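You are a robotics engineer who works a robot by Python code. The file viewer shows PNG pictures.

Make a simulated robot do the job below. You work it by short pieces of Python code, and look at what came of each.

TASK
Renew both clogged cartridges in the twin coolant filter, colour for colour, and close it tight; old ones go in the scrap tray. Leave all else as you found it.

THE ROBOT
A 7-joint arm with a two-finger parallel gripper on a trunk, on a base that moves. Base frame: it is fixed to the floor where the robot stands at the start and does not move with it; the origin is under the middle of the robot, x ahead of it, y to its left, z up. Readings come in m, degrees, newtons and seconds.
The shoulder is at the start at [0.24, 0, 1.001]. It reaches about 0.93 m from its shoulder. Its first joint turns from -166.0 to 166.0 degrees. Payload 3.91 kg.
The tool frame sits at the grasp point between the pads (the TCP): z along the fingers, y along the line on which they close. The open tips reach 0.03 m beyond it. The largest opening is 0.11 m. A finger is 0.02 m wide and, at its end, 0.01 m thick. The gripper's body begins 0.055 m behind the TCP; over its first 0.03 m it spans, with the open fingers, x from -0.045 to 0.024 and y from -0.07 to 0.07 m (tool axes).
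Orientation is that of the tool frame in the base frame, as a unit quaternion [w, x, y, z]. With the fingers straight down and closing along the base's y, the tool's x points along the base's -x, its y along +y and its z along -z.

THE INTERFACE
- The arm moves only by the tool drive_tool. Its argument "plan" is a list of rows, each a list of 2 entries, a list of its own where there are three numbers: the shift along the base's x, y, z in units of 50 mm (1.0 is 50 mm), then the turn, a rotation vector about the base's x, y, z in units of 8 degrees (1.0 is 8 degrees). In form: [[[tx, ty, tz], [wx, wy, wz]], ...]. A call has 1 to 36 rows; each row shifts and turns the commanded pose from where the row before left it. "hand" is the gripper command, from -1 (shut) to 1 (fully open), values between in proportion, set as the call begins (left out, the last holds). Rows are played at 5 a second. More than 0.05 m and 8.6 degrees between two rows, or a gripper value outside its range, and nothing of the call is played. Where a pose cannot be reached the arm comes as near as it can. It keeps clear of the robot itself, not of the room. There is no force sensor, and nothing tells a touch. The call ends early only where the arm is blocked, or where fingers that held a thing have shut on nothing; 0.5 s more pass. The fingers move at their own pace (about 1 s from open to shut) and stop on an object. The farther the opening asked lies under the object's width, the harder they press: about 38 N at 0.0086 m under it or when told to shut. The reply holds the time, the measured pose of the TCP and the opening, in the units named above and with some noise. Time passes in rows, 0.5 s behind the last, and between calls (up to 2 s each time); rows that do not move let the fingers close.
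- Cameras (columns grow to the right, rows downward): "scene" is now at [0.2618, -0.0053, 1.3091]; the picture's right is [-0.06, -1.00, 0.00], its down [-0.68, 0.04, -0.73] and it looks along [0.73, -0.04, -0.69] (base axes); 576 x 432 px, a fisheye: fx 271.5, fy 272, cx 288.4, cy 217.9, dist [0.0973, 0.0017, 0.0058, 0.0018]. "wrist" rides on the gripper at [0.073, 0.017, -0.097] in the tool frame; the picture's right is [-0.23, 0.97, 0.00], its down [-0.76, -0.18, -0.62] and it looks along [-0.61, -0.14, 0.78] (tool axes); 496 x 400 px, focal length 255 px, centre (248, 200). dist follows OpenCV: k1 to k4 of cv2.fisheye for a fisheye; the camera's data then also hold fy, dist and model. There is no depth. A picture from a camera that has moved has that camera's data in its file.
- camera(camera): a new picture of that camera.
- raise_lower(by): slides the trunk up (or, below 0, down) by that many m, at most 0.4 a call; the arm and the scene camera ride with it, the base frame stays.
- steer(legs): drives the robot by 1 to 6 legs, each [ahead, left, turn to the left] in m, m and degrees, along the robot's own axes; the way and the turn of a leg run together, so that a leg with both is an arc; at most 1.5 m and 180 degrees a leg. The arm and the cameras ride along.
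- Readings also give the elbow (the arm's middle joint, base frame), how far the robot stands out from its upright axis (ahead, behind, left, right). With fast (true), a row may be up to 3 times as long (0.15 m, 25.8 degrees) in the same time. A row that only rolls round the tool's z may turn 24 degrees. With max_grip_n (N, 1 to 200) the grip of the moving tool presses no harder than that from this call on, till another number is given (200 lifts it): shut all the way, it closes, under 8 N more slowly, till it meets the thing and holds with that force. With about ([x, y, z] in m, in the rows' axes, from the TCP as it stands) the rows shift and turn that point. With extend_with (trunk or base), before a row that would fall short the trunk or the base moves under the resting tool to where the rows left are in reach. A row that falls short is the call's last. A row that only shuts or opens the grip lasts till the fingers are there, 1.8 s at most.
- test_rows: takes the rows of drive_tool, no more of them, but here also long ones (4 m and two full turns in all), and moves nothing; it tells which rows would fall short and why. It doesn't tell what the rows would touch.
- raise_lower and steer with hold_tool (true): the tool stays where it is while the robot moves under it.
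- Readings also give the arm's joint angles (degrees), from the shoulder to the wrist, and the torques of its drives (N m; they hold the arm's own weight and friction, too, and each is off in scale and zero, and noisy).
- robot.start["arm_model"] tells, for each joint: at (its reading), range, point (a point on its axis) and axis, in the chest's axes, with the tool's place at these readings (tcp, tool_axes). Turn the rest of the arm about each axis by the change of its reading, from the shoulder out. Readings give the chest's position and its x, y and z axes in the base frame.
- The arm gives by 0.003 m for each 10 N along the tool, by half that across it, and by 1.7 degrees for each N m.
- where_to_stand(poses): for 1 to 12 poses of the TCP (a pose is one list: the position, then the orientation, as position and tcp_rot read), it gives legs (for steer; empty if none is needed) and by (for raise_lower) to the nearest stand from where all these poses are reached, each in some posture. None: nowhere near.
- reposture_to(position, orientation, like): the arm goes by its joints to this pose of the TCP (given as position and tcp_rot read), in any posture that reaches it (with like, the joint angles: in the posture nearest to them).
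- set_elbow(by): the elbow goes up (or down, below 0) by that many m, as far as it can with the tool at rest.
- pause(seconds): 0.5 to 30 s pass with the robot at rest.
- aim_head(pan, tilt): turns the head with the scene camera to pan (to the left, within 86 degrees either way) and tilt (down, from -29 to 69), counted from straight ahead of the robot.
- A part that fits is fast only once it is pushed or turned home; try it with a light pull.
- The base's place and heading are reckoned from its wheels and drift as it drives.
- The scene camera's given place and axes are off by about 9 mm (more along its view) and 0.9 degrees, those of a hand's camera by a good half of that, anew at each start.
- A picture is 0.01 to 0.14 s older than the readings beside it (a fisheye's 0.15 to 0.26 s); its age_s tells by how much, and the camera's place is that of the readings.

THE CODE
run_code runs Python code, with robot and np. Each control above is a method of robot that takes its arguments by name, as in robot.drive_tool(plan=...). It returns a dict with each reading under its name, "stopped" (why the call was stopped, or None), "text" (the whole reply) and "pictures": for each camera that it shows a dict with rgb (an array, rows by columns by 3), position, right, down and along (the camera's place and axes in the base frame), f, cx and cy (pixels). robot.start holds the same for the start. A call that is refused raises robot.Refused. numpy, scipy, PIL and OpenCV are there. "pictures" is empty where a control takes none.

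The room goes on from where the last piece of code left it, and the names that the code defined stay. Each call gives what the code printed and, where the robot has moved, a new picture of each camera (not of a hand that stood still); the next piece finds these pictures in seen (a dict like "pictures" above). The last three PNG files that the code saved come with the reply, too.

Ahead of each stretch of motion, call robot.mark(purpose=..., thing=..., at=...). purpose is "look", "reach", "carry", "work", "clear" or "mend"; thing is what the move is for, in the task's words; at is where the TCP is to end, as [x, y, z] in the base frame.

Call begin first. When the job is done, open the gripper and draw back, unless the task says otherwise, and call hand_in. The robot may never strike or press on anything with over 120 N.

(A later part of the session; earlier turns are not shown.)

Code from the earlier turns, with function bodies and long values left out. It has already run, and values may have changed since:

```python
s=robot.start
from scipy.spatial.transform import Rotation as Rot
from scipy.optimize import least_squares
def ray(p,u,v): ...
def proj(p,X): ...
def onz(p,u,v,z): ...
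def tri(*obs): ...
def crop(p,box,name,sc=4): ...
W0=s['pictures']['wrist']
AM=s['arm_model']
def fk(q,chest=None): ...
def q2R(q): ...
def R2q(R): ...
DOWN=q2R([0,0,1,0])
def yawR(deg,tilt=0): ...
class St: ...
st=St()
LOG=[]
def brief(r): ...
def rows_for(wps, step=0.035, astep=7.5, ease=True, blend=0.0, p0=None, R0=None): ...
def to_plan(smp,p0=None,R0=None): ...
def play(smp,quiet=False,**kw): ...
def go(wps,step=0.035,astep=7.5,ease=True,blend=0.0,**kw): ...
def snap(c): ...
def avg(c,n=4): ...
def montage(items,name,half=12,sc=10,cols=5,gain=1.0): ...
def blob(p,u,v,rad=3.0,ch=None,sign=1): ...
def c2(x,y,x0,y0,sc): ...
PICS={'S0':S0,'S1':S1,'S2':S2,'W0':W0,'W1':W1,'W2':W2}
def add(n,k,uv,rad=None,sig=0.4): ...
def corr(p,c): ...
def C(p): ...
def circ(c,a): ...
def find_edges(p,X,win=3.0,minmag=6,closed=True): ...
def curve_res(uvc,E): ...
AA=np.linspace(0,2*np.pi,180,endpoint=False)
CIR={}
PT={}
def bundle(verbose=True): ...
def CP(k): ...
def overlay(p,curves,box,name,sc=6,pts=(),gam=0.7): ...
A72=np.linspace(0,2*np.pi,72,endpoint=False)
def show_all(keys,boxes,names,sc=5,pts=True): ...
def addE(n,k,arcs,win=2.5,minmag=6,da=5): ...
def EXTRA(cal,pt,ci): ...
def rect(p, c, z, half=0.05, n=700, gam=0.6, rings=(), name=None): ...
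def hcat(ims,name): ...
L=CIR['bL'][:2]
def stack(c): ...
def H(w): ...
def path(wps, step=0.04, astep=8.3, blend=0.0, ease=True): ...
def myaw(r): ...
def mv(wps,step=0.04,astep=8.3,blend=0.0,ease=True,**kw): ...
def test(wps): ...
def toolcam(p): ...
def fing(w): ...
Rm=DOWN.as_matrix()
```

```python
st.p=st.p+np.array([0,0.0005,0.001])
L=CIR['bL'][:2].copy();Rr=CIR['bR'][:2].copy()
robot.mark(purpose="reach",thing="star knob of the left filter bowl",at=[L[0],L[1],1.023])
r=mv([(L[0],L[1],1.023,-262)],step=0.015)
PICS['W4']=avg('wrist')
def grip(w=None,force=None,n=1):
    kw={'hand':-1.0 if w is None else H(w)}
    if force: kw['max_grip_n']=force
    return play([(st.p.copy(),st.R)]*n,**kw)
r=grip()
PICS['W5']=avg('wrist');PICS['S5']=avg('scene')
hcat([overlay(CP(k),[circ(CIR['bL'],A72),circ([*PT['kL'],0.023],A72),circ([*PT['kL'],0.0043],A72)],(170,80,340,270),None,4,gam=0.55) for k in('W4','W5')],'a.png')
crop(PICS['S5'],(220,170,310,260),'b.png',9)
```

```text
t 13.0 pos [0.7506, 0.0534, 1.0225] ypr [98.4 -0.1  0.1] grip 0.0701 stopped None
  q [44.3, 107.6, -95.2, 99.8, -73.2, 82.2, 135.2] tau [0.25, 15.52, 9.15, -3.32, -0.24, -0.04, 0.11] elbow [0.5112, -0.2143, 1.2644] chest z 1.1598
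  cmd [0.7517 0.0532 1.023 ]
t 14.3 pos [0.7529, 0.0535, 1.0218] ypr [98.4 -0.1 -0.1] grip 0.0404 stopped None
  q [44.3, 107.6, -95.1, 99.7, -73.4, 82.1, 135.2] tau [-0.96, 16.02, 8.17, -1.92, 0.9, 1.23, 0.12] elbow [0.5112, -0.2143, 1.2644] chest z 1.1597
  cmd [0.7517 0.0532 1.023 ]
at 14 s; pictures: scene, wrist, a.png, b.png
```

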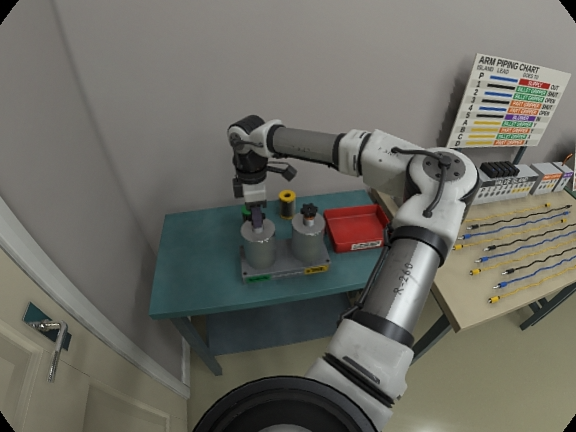

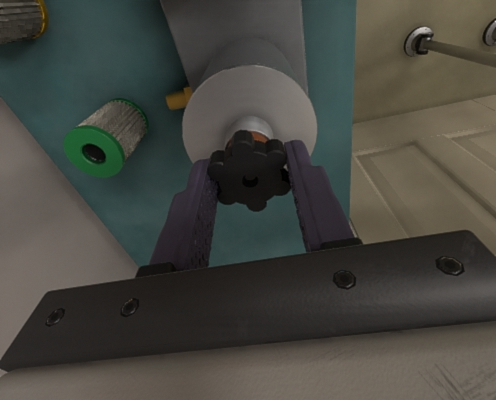

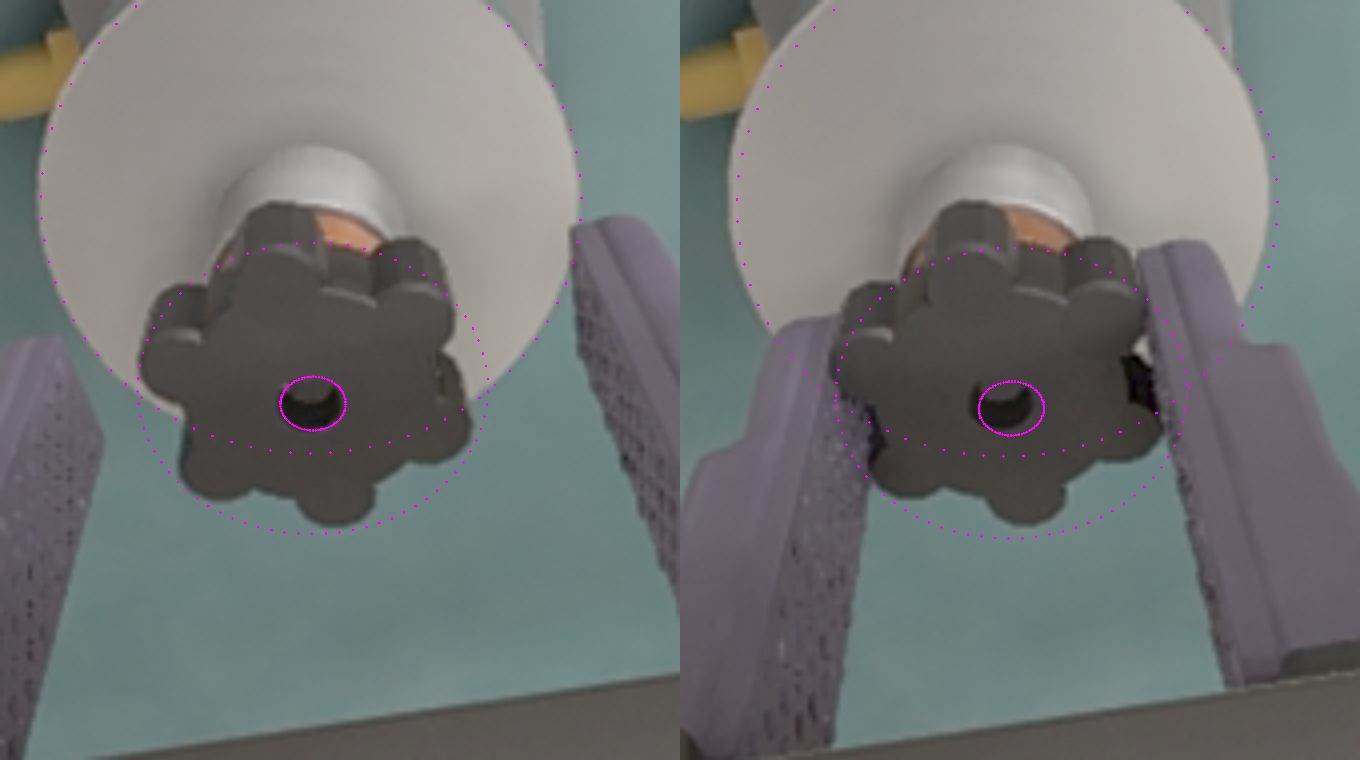

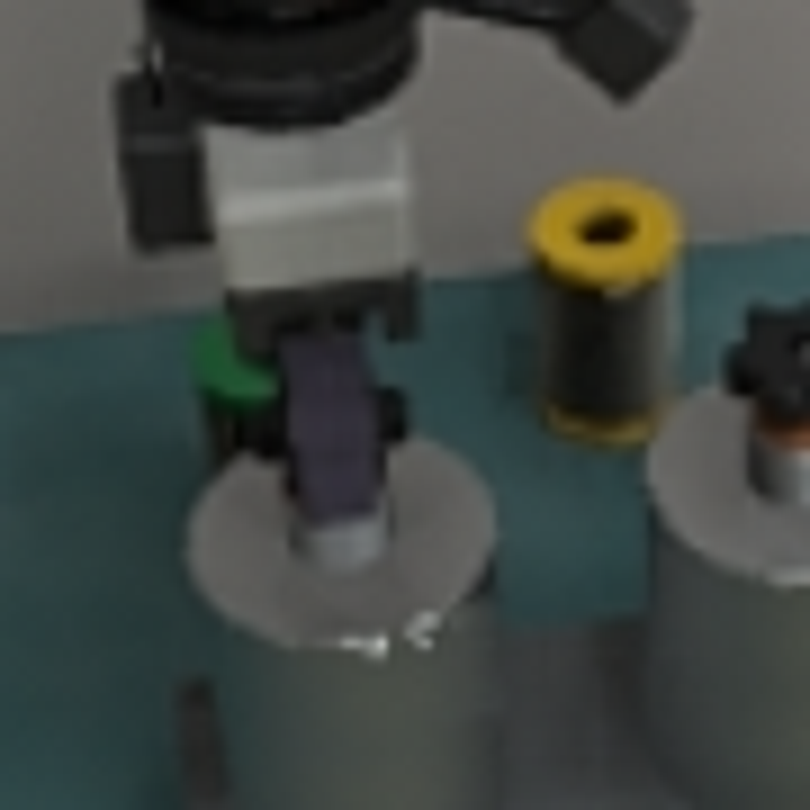

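```python
def jac(q):
    R=np.eye(3);t=np.zeros(3);ax=[];pts=[];Rs=[]
    for i in range(7):
        a=np.array(AM['axis'][i]);a/=np.linalg.norm(a);p=np.array(AM['point'][i])
        pts.append(R@p+t);ax.append(R@a)
        Ri=Rot.from_rotvec(a*np.radians(q[i]-AM['at'][i])).as_matrix()
        t=R@(p-Ri@p)+t;R=R@Ri;Rs.append(R)
    tcp=R@np.array(AM['tcp'])+t
    J=np.array([np.r_[np.cross(a,tcp-p),a] for a,p in zip(ax,pts)]).T
    return J,np.array(ax),np.array(pts),Rs,tcp
def greg(q):
    J,ax,pts,Rs,tcp=jac(q);g=np.array([0,0,9.81]);cols=[]
    # point masses at link places, plus a first moment across the hand, plus zero offsets
    for link,P in ((2,pts[3]),(4,pts[5]),(6,tcp)):
        cols.append([np.dot(ax[j],np.cross(P-pts[j],g)) if j<=link else 0 for j in range(7)])
    for link,v in ((6,np.array(AM['tool_axes'][0])),(2,np.cross(AM['axis'][2],AM['axis'][3])),(3,np.cross(AM['axis'][4],AM['axis'][3]))):
        cols.append([np.dot(ax[j],np.cross(0.05*Rs[link]@v,g)) if j<=link else 0 for j in range(7)])
    return np.c_[np.array(cols).T,np.eye(7)]
FREE=[s]+LOG[:3]
TW=1/np.array([.3,.4,.3,.2,.08,.08,.04])
def gfit():
    global GP
    A=np.vstack([greg(r['joint angles'])*TW[:,None] for r in FREE]);b=np.concatenate([np.array(r['joint torques'])*TW for r in FREE])
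    reg=np.diag([.01,.01,.01,1,1,1,1,1,1,1,2,2,2])
    GP=np.linalg.lstsq(np.vstack([A,reg]),np.r_[b,np.zeros(13)],rcond=None)[0]
gfit()
def wrench(r):
    # what the hand exerts on the thing: force (base axes) and torque about z
    q=r['joint angles'];d=np.array(r['joint torques'])-greg(q)@GP;J=jac(q)[0]
    A=J.T*TW[:,None];reg=np.diag([.01,.01,.01,5,5,.01])
    return np.linalg.lstsq(np.vstack([A,reg]),np.r_[d*TW,np.zeros(6)],rcond=None)[0]
def brief(r):
    R=q2R(r['tcp_rot']); e=(R*DOWN.inv()).as_euler('ZYX',degrees=True)
    print('t',r['t'],'pos',r['position'],'fk',fk(r['joint angles'],r['chest position'])[0],'ypr',e.round(1),'grip',r['grip_width'],'stopped',r['stopped'])
    print('  q',r['joint angles'],'tau',r['joint torques'],'chest z',r['chest position'][2],'\n  wrench',wrench(r).round(2))
for r_ in LOG: print(wrench(r_))
L=np.array([0.7527,0.0533])
robot.mark(purpose="work",thing="unscrew the star knob of the left bowl",at=[L[0],L[1],1.025])
r=mv([(L[0],L[1],1.023,-254)],astep=4,ease=False)
r=mv([(L[0],L[1],1.023,-172)],astep=18,ease=False)
PICS['W6']=avg('wrist')
hcat([overlay(CP(k),[circ(CIR['bL'],A72),circ([*PT['kL'],0.023],A72),circ([*PT['kL'],0.0043],A72)],(170,80,340,270),None,4,gam=0.55) for k in('W5','W6')],'a.png')
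```

```text
[-0.2998  0.5378  0.7147 -0.088  -0.039  -0.0298]
[-0.8782 -0.4712  0.1844  0.0363 -0.0766  0.0183]
[ 0.6421 -0.5795 -0.8299  0.1463  0.0281  0.0075]
[-4.7104 -0.3137  0.5813 -0.2195  0.4841 -0.0073]
t 15.5 pos [0.7529, 0.0535, 1.0218] fk [0.7519 0.0531 1.0215] ypr [105.8   0.   -0.2] grip 0.0404 stopped None
  q [44.3, 107.0, -94.7, 99.6, -73.8, 82.6, 127.8] tau [0.18, 17.87, 11.23, -3.59, -0.25, 0.02, -0.06] chest z 1.1597 
  wrench [ 0.31 -0.78  5.04  0.14 -0.02  0.18]
  cmd [0.7527 0.0533 1.023 ]
t 17.1 pos [0.7529, 0.0535, 1.0221] fk [0.7518 0.0538 1.0221] ypr [-172.    -0.1   -0.1] grip 0.0404 stopped None
  q [44.3, 101.8, -90.2, 99.4, -78.2, 87.9, 46.7] tau [-1.3, 16.61, 11.13, -2.71, -0.14, -0.46, 0.07] chest z 1.1598 
  wrench [2.08 2.09 2.25 0.04 0.13 0.05]
  cmd [0.7527 0.0533 1.023 ]
at 17 s; pictures: scene, wrist, a.png
```

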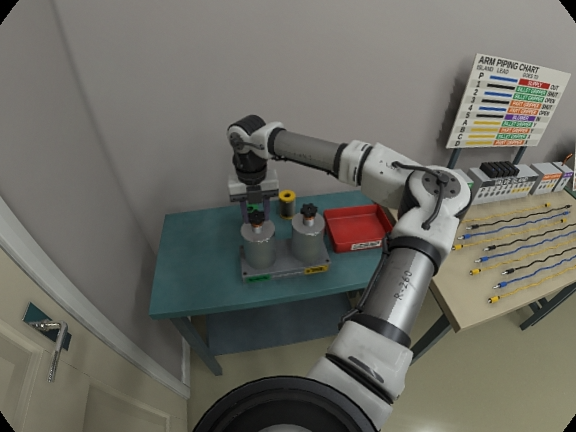

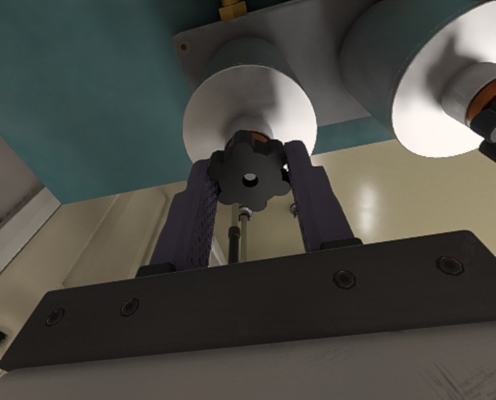

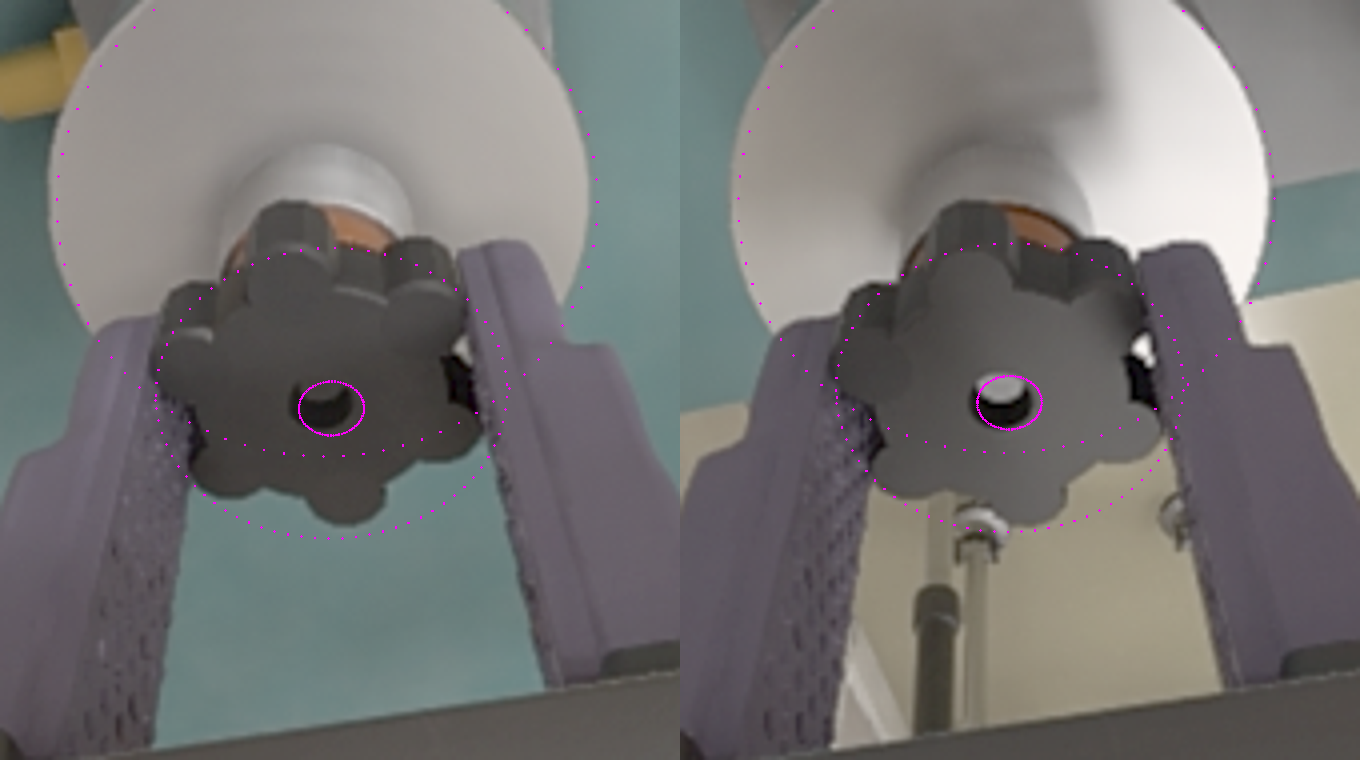

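```python
def seq(*segs,**kw):
    # several path pieces in one call; each is (wps, dict of path options)
    p0,R0,y0=st.p.copy(),st.R,st.yaw;smp=[]
    for wps,o in segs:
        a,y=path(wps,**o);smp+=a;st.p,st.R=a[-1];st.yaw=y
    y=st.yaw;st.p,st.R,st.yaw=p0,R0,y0
    r=play(smp,**kw);st.yaw=y
    if r['stopped']: st.yaw=myaw(r)
    return r
def rimfit(p,c0,arcs,win=3,fixr=True,fixz=False,it=3,minmag=6,da=4):
    c=np.array(c0,float)
    for i in range(it):
        E=np.concatenate([find_edges(p,circ(c,np.radians(np.arange(a0,a1+.1,da))),win if i==0 else min(win,2),minmag,False)[0] for a0,a1 in arcs])
        idx=[0,1]+([] if fixz else [2])+([] if fixr else [3])
        def f(x):
            cc=c.copy();cc[idx]=x;return curve_res(proj(p,circ(cc,AA)),E)
        sol=least_squares(f,c[idx],x_scale=.001,loss='cauchy',f_scale=0.4);c[idx]=sol.x
    return c,len(E),float(np.median(np.abs(sol.fun)))
def rel(p,X):
    # a base point in the tool frame, through the camera alone
    Rc=np.stack([p['right'],p['down'],p['along']],1);return TC_R@(Rc.T@(np.array(X[:3])-p['position']))+TC_t
def set_tc():
    global TC_R,TC_t,TCAM
    a=np.array([-0.6064,-0.1413,0.7825]);a/=np.linalg.norm(a);rg=np.array([-0.2275,0.9738,0]);rg-=a*(a@rg);rg/=np.linalg.norm(rg)
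    TCAM=C(dict(position=np.array([0.0722,0.0169,-0.0968]),right=rg,down=np.cross(a,rg),along=a,f=W0['f'],cx=248.,cy=200.))
    TC_R=np.stack([TCAM['right'],TCAM['down'],TCAM['along']],1);TC_t=TCAM['position']
set_tc()
def bowlrel(k,c,yaw):
    p=C(PICS[k]);cc,n,e=rimfit(p,c,[(180+yaw-100,180+yaw+110)]);print(k,'bowl',cc,'in tool',rel(p,cc),n,round(e,2));return cc
r=seq(([(L[0],L[1],1.023,38)],dict(astep=22)),([(L[0],L[1],1.0265,38)],dict(step=0.002,ease=False)))
PICS['W7']=avg('wrist')
for k,y in (('W4',-262),('W5',-262),('W6',-172),('W7',38)): bowlrel(k,CIR['bL'],y)
hcat([overlay(CP(k),[],(170,80,340,270),None,4,gam=0.55) for k in('W5','W7')],'a.png')
```

```text
t 19.9 pos [0.7528, 0.0536, 1.0235] fk [0.7519 0.0527 1.0249] ypr [38.1 -0.1 -0.1] grip 0.0404 stopped None
  q [44.0, 93.9, -83.2, 99.7, -85.2, 95.9, -162.0] tau [-0.19, 20.49, 13.76, -1.43, -0.28, -0.05, 0.1] chest z 1.1604 
  wrench [ 0.24  0.11 10.53 -0.02 -0.12  0.02]
  cmd [0.7527 0.0533 1.0265]
W4 bowl [0.7523 0.0528 0.9596 0.0449] in tool [ 0.0005 -0.0017  0.0627] 53 0.13
W5 bowl [0.7532 0.0521 0.9592 0.0449] in tool [ 0.0004 -0.      0.0625] 51 0.13
W6 bowl [0.7531 0.0545 0.9596 0.0449] in tool [ 0.0002 -0.0001  0.0638] 52 0.23
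W7 bowl [0.751  0.0534 0.9598 0.0449] in tool [0.0004 0.0002 0.0634] 51 0.14
at 20 s; pictures: scene, wrist, a.png
```

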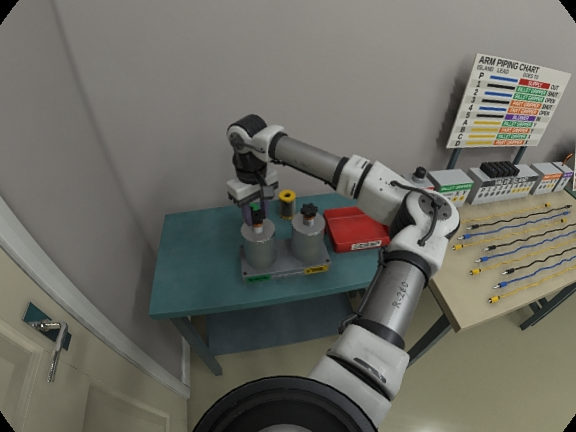

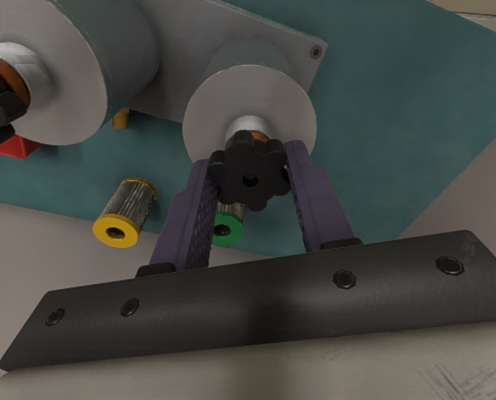

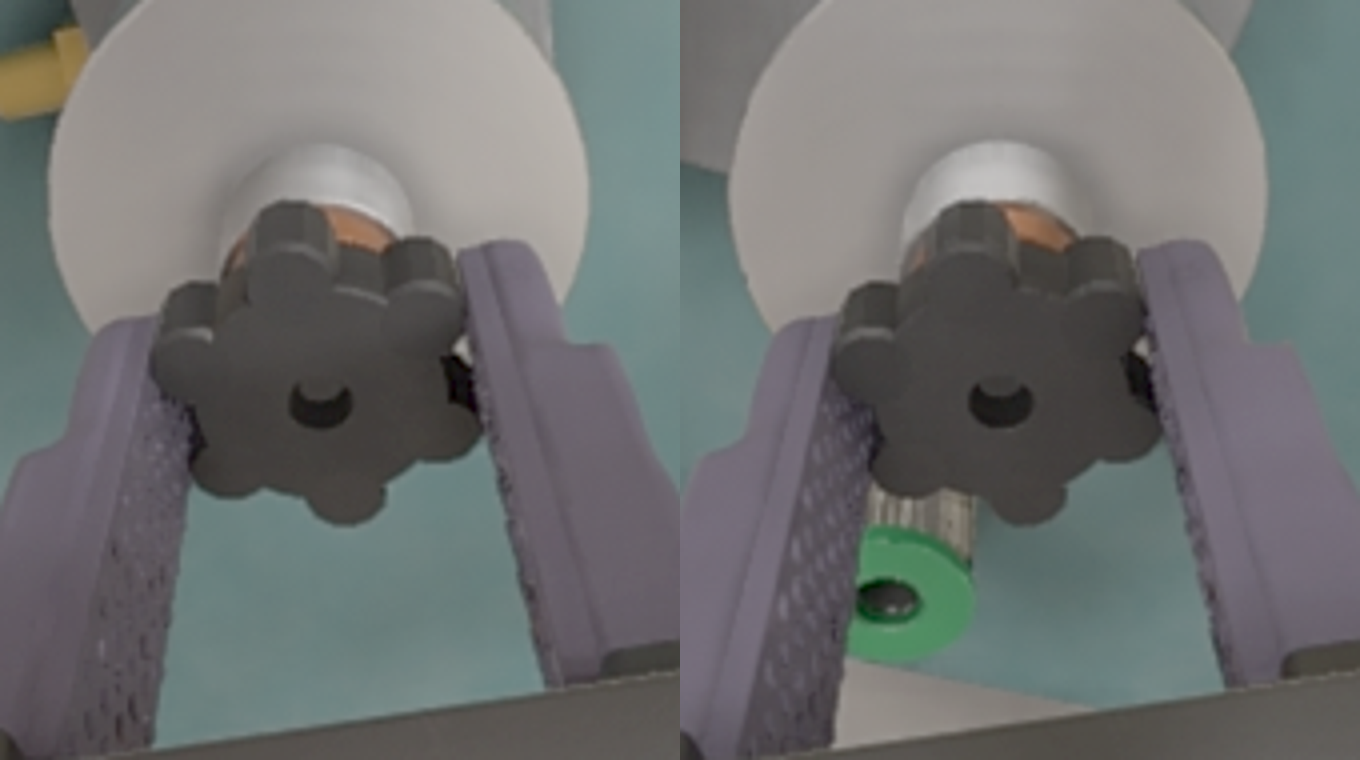

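```python
def rewind(c,z,y1,w=0.06):
    grip(w)
    r=seq(([(*st.p,y1)],dict(astep=23.5)),([(c[0],c[1],z,y1)],dict(step=0.01,ease=False)))
    FREE.append(r);gfit();return r
r=rewind(L,1.0235,-262)
PICS['W8']=avg('wrist',2);bowlrel('W8',CIR['bL'],-262)
r=grip()
if abs(r['grip_width']-0.0404)<0.002:
    r=seq(([(L[0],L[1],1.0235,38)],dict(astep=22)),([(L[0],L[1],1.0278,38)],dict(step=0.0025,ease=False)))
PICS['W9']=avg('wrist');bowlrel('W9',CIR['bL'],38)
hcat([overlay(CP(k),[],(170,80,340,270),None,4,gam=0.55) for k in('W8','W9')],'a.png')
```

```text
t 21.4 pos [0.752, 0.0536, 1.0272] fk [0.752  0.0529 1.0261] ypr [38.1 -0.1 -0.1] grip 0.0603 stopped None
  q [43.9, 94.0, -83.1, 99.5, -85.0, 96.1, -162.1] tau [-0.79, 16.33, 9.02, -1.99, -0.14, 0.04, 0.05] chest z 1.1603 
  wrench [ 2.3   0.46 -1.17 -0.08  0.4   0.06]
  cmd [0.7527 0.0533 1.0265]
t 24.8 pos [0.7526, 0.0536, 1.0227] fk [0.7522 0.0534 1.0235] ypr [98.1  0.   0. ] grip 0.0603 stopped None
  q [44.1, 107.7, -95.3, 99.5, -73.3, 82.1, 135.3] tau [-0.5, 15.83, 8.71, -3.35, -0.24, 0.2, 0.04] chest z 1.1614 
  wrench [ 1.04 -0.07 -0.97 -0.13  0.2   0.08]
  cmd [0.7527 0.0533 1.0235]
W8 bowl [0.7518 0.0524 0.9604 0.0449] in tool [ 0.0001 -0.      0.0632] 53 0.13
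t 26.1 pos [0.7526, 0.0535, 1.0226] fk [0.7522 0.0534 1.0235] ypr [98.1  0.   0. ] grip 0.0403 stopped None
  q [44.1, 107.7, -95.3, 99.5, -73.3, 82.1, 135.3] tau [-0.44, 16.31, 8.97, -3.31, -0.12, 0.17, 0.01] chest z 1.1614 
  wrench [ 0.31 -0.1   0.24 -0.    0.15  0.09]
  cmd [0.7527 0.0533 1.0235]
t 29.7 pos [0.7512, 0.0534, 1.0244] fk [0.7517 0.0536 1.0244] ypr [38.1  0.   0. ] grip 0.0403 stopped None
  q [44.0, 94.0, -83.5, 99.6, -84.9, 95.7, -162.0] tau [-0.33, 19.54, 12.25, -2.9, -0.5, -0.38, -0.01] chest z 1.1614 
  wrench [4.42 0.17 7.02 0.12 0.32 0.11]
  cmd [0.7527 0.0533 1.0278]
W9 bowl [0.7523 0.0536 0.9607 0.0449] in tool [-0.      0.0001  0.064 ] 51 0.15
at 30 s; pictures: scene, wrist, a.png
```

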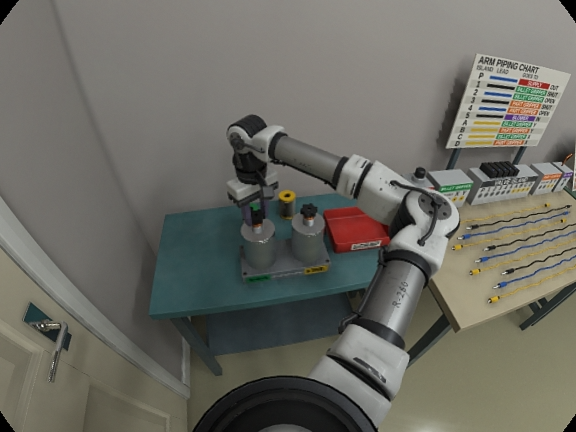

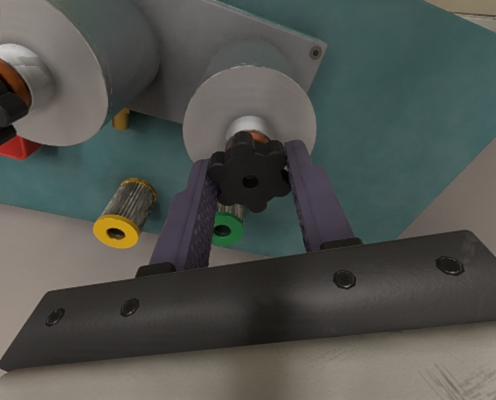

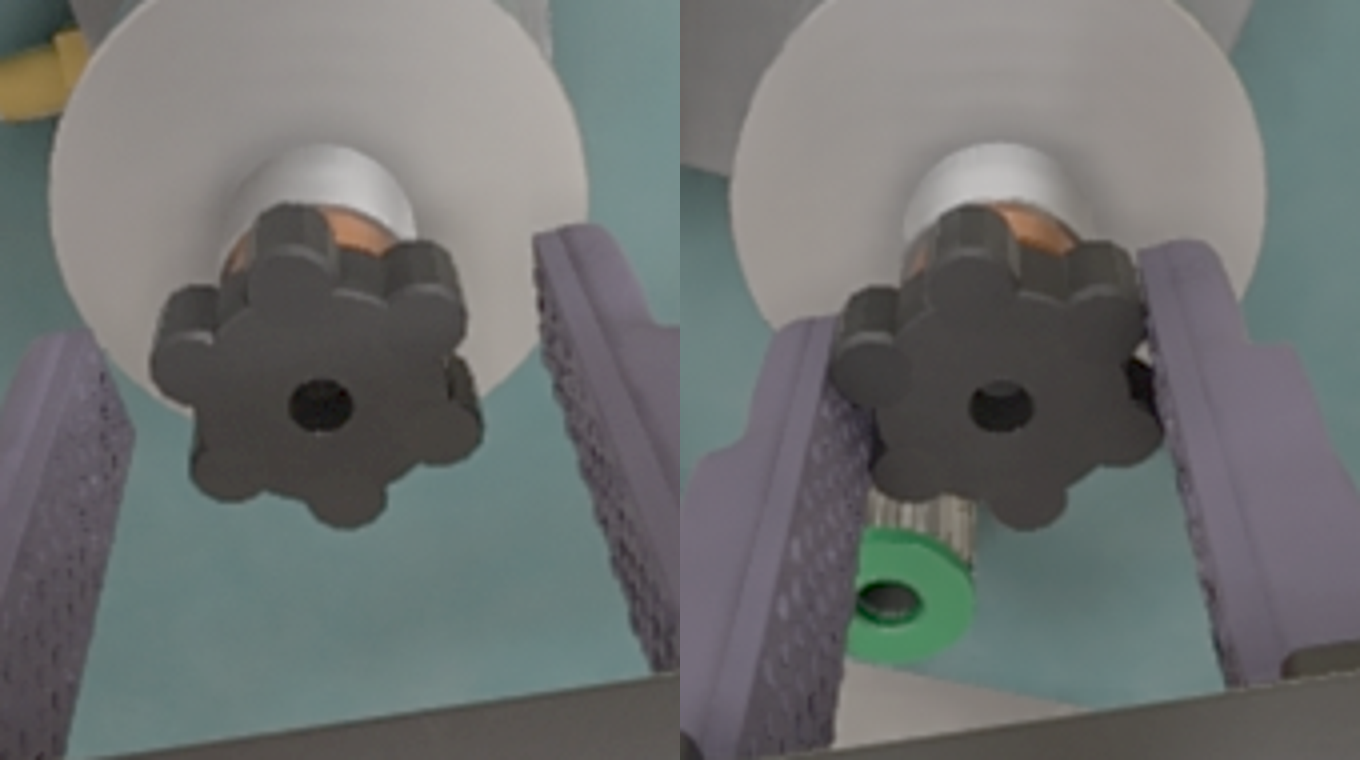

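```python
r=rewind(L,1.0246,-262)
r=grip()
if abs(r['grip_width']-0.0404)<0.002:
    r=seq(([(L[0],L[1],1.0246,38)],dict(astep=22)),([(L[0],L[1],1.029,38)],dict(step=0.0025,ease=False)))
PICS['W10']=avg('wrist');bowlrel('W10',CIR['bL'],38)
hcat([overlay(CP(k),[],(170,80,340,270),None,4,gam=0.55) for k in('W9','W10')],'a.png')
```

```text
t 30.5 pos [0.7531, 0.0531, 1.0266] fk [0.7532 0.0529 1.0274] ypr [38.1  0.   0. ] grip 0.0604 stopped None
  q [43.9, 94.2, -83.3, 99.2, -84.8, 95.9, -162.2] tau [-0.16, 16.96, 9.02, -1.73, -0.14, 0.2, 0.11] chest z 1.1616 
  wrench [ 0.43 -0.37 -0.24 -0.01  0.16 -0.01]
  cmd [0.7527 0.0533 1.0278]
t 33.8 pos [0.751, 0.053, 1.0242] fk [0.7518 0.0532 1.0238] ypr [98.   0.1  0.1] grip 0.0604 stopped None
  q [44.0, 108.8, -96.3, 99.5, -72.2, 81.1, 135.1] tau [-0.45, 15.92, 9.02, -3.26, -0.25, 0.06, 0.01] chest z 1.1619 
  wrench [ 0.3   0.14 -0.36 -0.02  0.01  0.09]
  cmd [0.7527 0.0533 1.0246]
t 35.0 pos [0.7511, 0.0531, 1.0243] fk [0.7505 0.0537 1.0244] ypr [98.   0.1  0.1] grip 0.0401 stopped None
  q [43.9, 108.8, -96.2, 99.5, -72.2, 81.1, 135.1] tau [-0.29, 16.97, 9.11, -3.27, -0.32, 0.05, 0.18] chest z 1.1619 
  wrench [-0.24  0.15  0.65 -0.09 -0.15 -0.09]
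  cmd [0.7527 0.0533 1.0246]
t 38.6 pos [0.7529, 0.0537, 1.0251] fk [0.7528 0.0519 1.0255] ypr [38.2  0.   0. ] grip 0.0401 stopped None
  q [43.9, 94.1, -83.4, 99.5, -84.8, 95.9, -162.1] tau [0.04, 20.47, 13.48, -1.59, -0.25, 0.13, 0.06] chest z 1.1611 
  wrench [-0.43 -0.53 10.63  0.01 -0.11  0.03]
  cmd [0.7527 0.0533 1.029 ]
W10 bowl [0.751  0.054  0.9595 0.0449] in tool [0.0003 0.0001 0.0649] 51 0.24
at 39 s; pictures: scene, wrist, a.png
```

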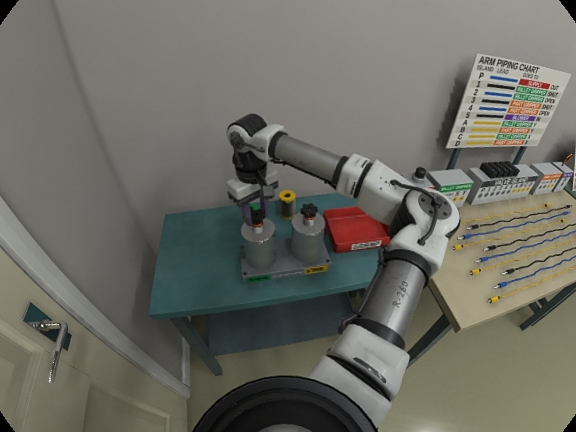

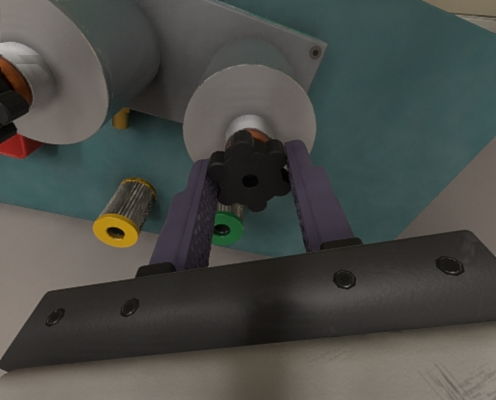

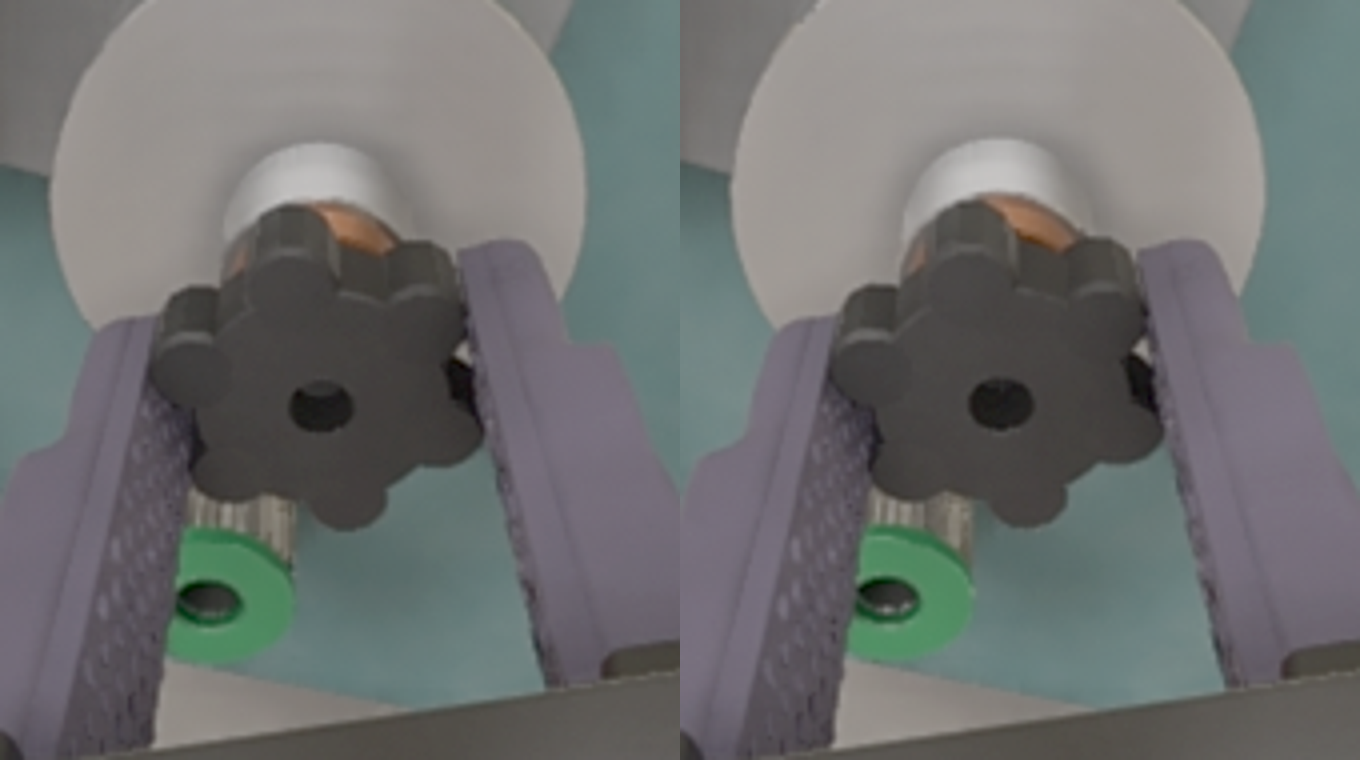

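```python
r=rewind(L,1.0257,-262)
r=grip()
if abs(r['grip_width']-0.0404)<0.002:
    r=seq(([(L[0],L[1],1.0257,38)],dict(astep=22)),([(L[0],L[1],1.030,38)],dict(step=0.0025,ease=False)))
PICS['W11']=avg('wrist');bowlrel('W11',CIR['bL'],38);PICS['S11']=avg('scene')
hcat([overlay(CP(k),[],(170,80,340,270),None,4,gam=0.55) for k in('W10','W11')],'a.png')
overlay(PICS['S11'],[],(235,195,325,245),'b.png',14)
```

```text
t 39.5 pos [0.7524, 0.0523, 1.03] fk [0.754  0.0515 1.0299] ypr [38.2  0.   0. ] grip 0.0605 stopped None
  q [43.8, 94.4, -83.1, 99.1, -84.5, 96.1, -162.3] tau [-1.23, 16.09, 9.65, -1.98, -0.03, 0.22, 0.06] chest z 1.1615 
  wrench [ 1.4   0.88  0.45 -0.15  0.43  0.02]
  cmd [0.7527 0.0533 1.029 ]
t 42.8 pos [0.7528, 0.0541, 1.0249] fk [0.7533 0.051  1.0263] ypr [98.  -0.1  0.1] grip 0.0605 stopped None
  q [43.9, 109.6, -96.6, 99.3, -71.5, 80.8, 134.7] tau [-0.42, 15.66, 9.16, -3.44, -0.23, 0.18, 0.07] chest z 1.1613 
  wrench [ 0.09  0.04  0.1  -0.07  0.05  0.02]
  cmd [0.7527 0.0533 1.0257]
t 44.0 pos [0.7524, 0.0542, 1.025] fk [0.7523 0.0523 1.0274] ypr [98.  -0.1  0.1] grip 0.0401 stopped None
  q [43.9, 109.6, -96.6, 99.3, -71.5, 80.8, 134.7] tau [-0.47, 16.1, 8.79, -3.6, -0.28, 0.09, 0.05] chest z 1.1624 
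  wrench [ 0.71  0.06 -0.26 -0.04  0.08  0.03]
  cmd [0.7527 0.0533 1.0257]
t 47.6 pos [0.7518, 0.0535, 1.0281] fk [0.752  0.0525 1.0289] ypr [38.2  0.1  0. ] grip 0.0401 stopped None
  q [44.0, 94.5, -83.4, 99.4, -84.4, 95.7, -162.3] tau [-1.91, 18.95, 12.4, -2.2, 0.13, 0.1, 0.1] chest z 1.1622 
  wrench [ 1.66  2.08  7.97 -0.21  0.53 -0.02]
  cmd [0.7527 0.0533 1.03  ]
W11 bowl [0.7525 0.0535 0.9594 0.0449] in tool [-0.0004  0.0001  0.0667] 51 0.15
at 48 s; pictures: scene, wrist, a.png, b.png
```

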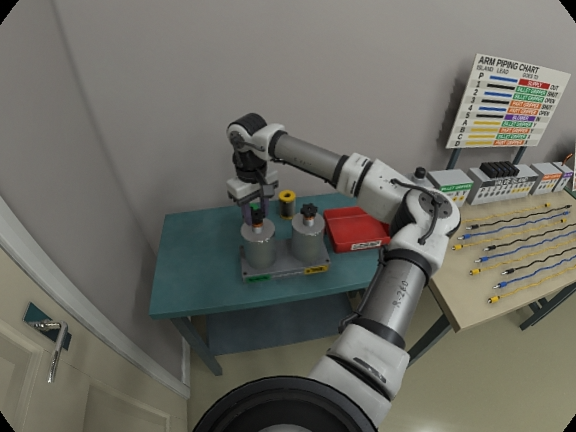

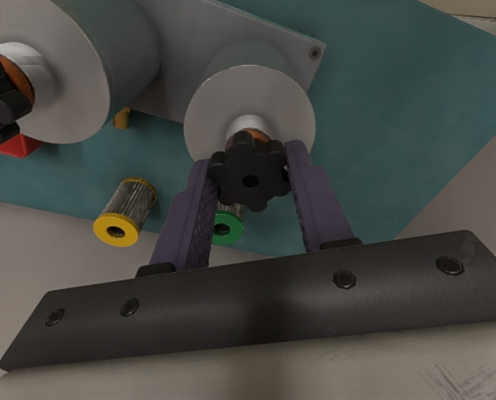

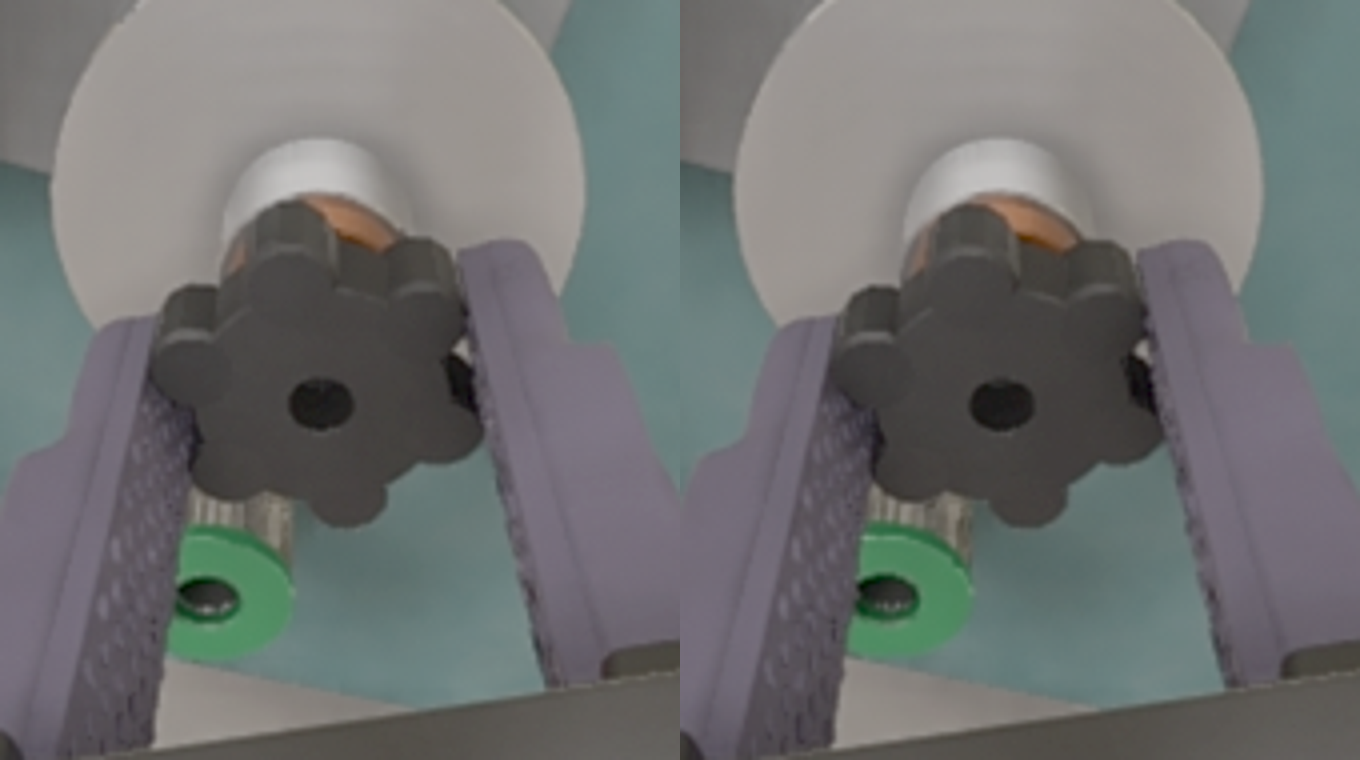

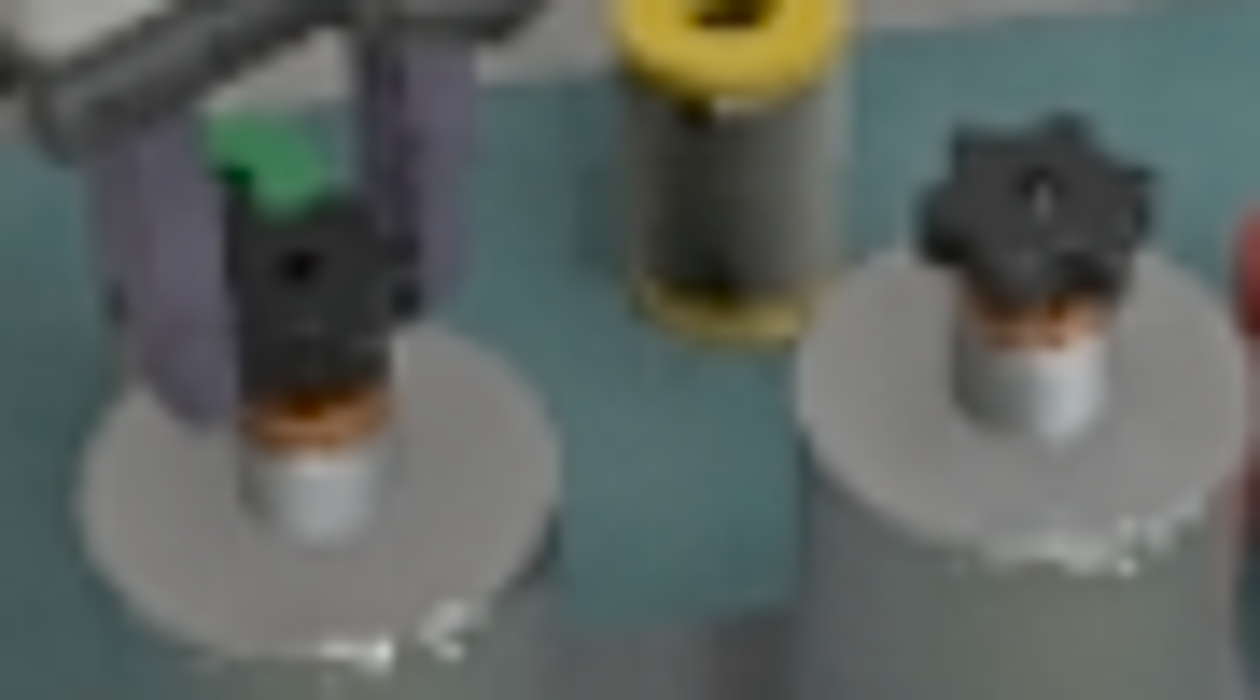

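```python
turned={'L':1200}
def unscrew_stroke(c,z,cb):
    rewind(c,z,-262)
    r=grip()
    assert abs(r['grip_width']-0.0404)<0.002
    r=seq(([(c[0],c[1],z,38)],dict(astep=23.5)),([(c[0],c[1],z+0.0045,38)],dict(step=0.0025,ease=False)))
    PICS['Wx']=avg('wrist',2);cc=bowlrel('Wx',cb,38)
    return wrench(r)[2],rel(C(PICS['Wx']),cc)[2]+0.9598
z=1.027
for i in range(2):
    F,zz=unscrew_stroke(L,z,CIR['bL']);turned['L']+=300
    print('== turned',turned,'F',F,'z seen',zz,'cmd',st.p[2])
    if F<5.5 or zz>st.p[2]-0.0015: break
    z+=0.0012
hcat([overlay(CP(k),[],(170,80,340,270),None,4,gam=0.55) for k in('W11','Wx')],'a.png')
overlay(avg('scene'),[],(235,195,325,245),'b.png',14)
```

```text
t 48.5 pos [0.7514, 0.0539, 1.0313] fk [0.7519 0.0539 1.0324] ypr [38.1 -0.   0.1] grip 0.0603 stopped None
  q [43.8, 94.8, -83.2, 99.2, -84.0, 95.9, -162.1] tau [-0.63, 16.4, 9.02, -1.93, -0.13, 0.22, 0.14] chest z 1.1625 
  wrench [ 0.8   0.24 -0.52 -0.1   0.25 -0.06]
  cmd [0.7527 0.0533 1.03  ]
t 51.8 pos [0.7519, 0.0537, 1.0263] fk [0.7534 0.0533 1.0267] ypr [98.   0.1  0.1] grip 0.0603 stopped None
  q [43.7, 110.6, -97.5, 99.3, -70.6, 79.9, 134.6] tau [-0.5, 15.62, 8.61, -3.49, -0.23, 0.08, -0.01] chest z 1.1617 
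  wrench [ 0.45  0.1  -0.93 -0.    0.07  0.09]
  cmd [0.7527 0.0533 1.027 ]
t 53.0 pos [0.752, 0.0538, 1.0264] fk [0.7531 0.053  1.0267] ypr [98.2  0.1  0.2] grip 0.0404 stopped None
  q [43.7, 110.6, -97.5, 99.3, -70.6, 80.0, 134.4] tau [0.14, 16.16, 8.99, -3.58, -0.13, 0.18, 0.1] chest z 1.1617 
  wrench [-0.6  -0.72  0.76  0.11 -0.01 -0.03]
  cmd [0.7527 0.0533 1.027 ]
t 56.6 pos [0.7532, 0.0533, 1.0307] fk [0.7526 0.053  1.032 ] ypr [37.9  0.1  0.3] grip 0.0404 stopped None
  q [43.9, 95.0, -83.3, 99.0, -83.7, 95.7, -162.3] tau [-0.22, 17.59, 9.87, -1.4, -0.02, 0.23, 0.07] chest z 1.1615 
  wrench [-1.07 -0.25  2.06  0.01 -0.01  0.  ]
  cmd [0.7527 0.0533 1.0315]
Wx bowl [0.7511 0.0538 0.9613 0.0449] in tool [ 0.0003 -0.0001  0.0706] 52 0.13
== turned {'L': 1500} F 2.0557653407110683 z seen 1.0303707016742842 cmd 1.0314999999999999
at 57 s; pictures: scene, wrist, a.png, b.png
```

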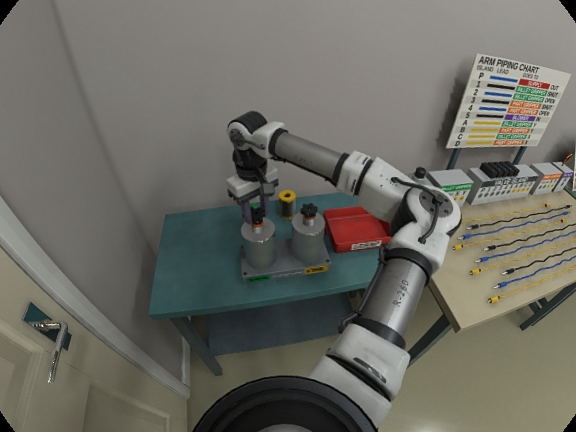

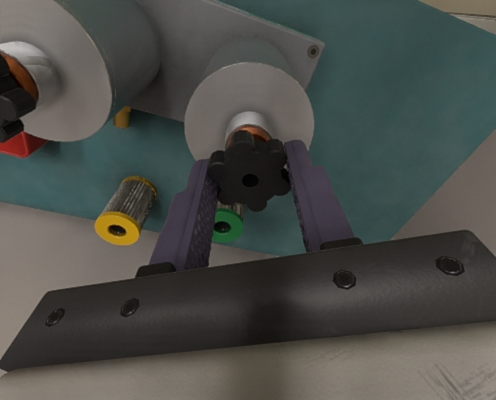

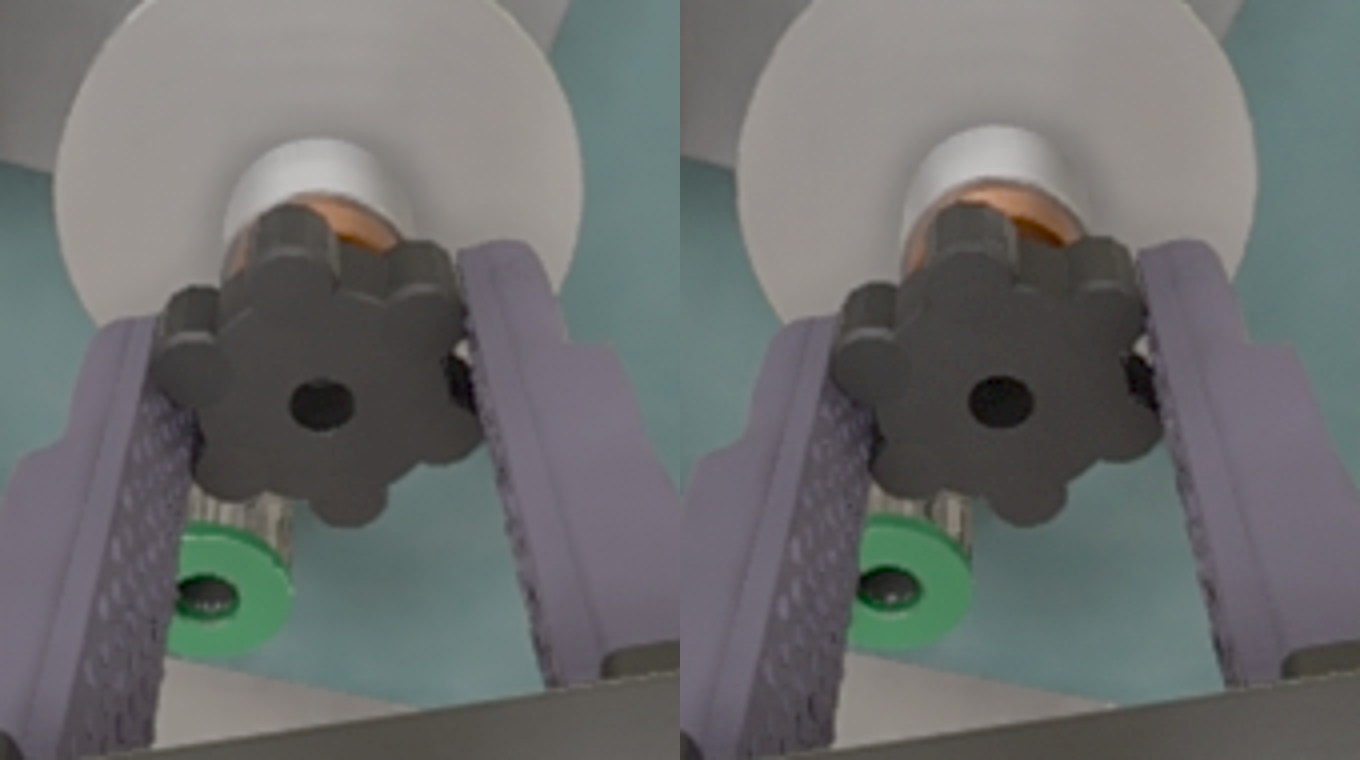

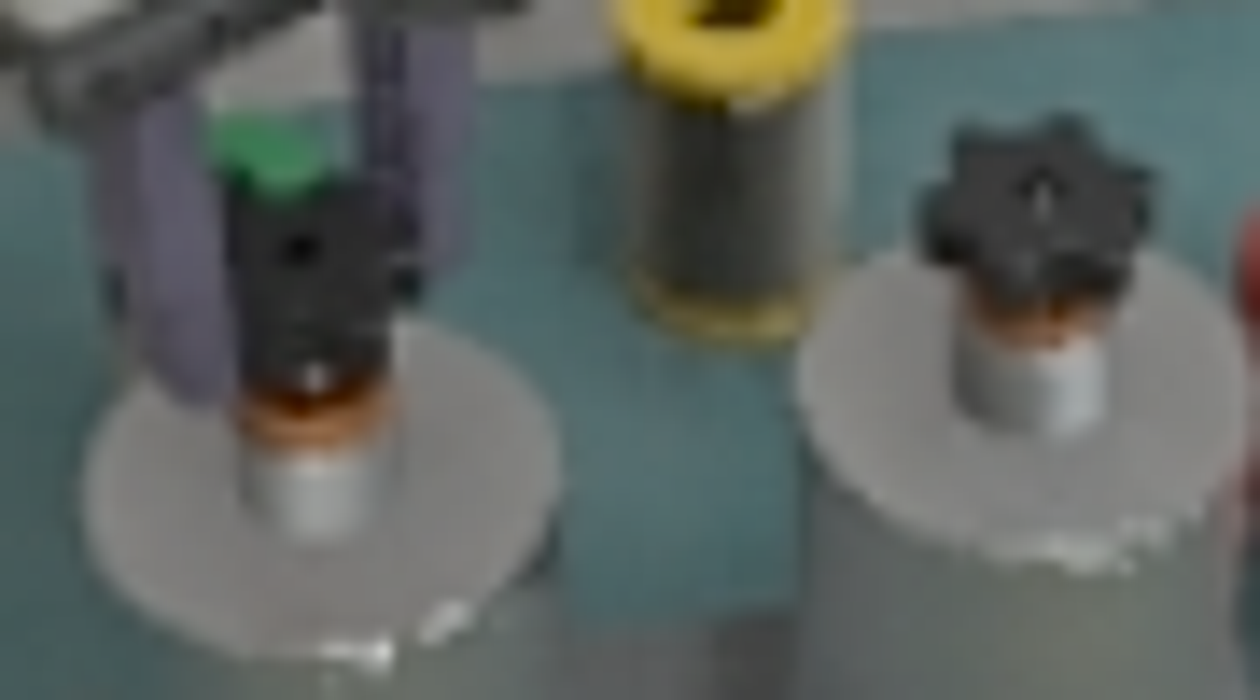

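```python
PICS['W12']=PICS['Wx']
KP=np.array([0.70,0.20])
robot.mark(purpose="carry",thing="left star knob to the table",at=[KP[0],KP[1],0.835])
r=mv([(L[0],L[1],1.04,38)],step=0.005,ease=False)
assert wrench(r)[2]<8
r=mv([(L[0],L[1],1.06,38),(L[0]-0.012,L[1]+0.045,1.065,25)],step=0.02,blend=0.01)
PICS['W13']=avg('wrist');PICS['S13']=avg('scene')
overlay(CP('W13'),[],(110,70,330,230),'a.png',6,gam=0.55)
overlay(PICS['S13'],[],(205,175,325,245),'b.png',11)
```

```text
t 57.3 pos [0.753, 0.0538, 1.0399] fk [0.7522 0.053  1.0411] ypr [37.9  0.   0.3] grip 0.0404 stopped None
  q [43.8, 95.7, -82.6, 98.7, -82.9, 96.4, -162.3] tau [-0.72, 16.96, 9.44, -2.15, -0.1, 0.19, 0.03] chest z 1.1615 
  wrench [ 1.08  0.21  0.94 -0.07  0.3   0.04]
  cmd [0.7527 0.0533 1.04  ]
t 58.8 pos [0.7397, 0.0994, 1.064] fk [0.7401 0.0987 1.0645] ypr [25.2  0.1  0.2] grip 0.0404 stopped None
  q [38.9, 97.8, -80.9, 98.9, -80.6, 97.7, -143.8] tau [-0.66, 16.83, 9.24, -2.24, -0.28, 0.22, 0.16] chest z 1.1614 
  wrench [ 0.61  0.4   0.59 -0.21  0.09 -0.09]
  cmd [0.7407 0.0983 1.065 ]
at 59 s; pictures: scene, wrist, a.png, b.png
```

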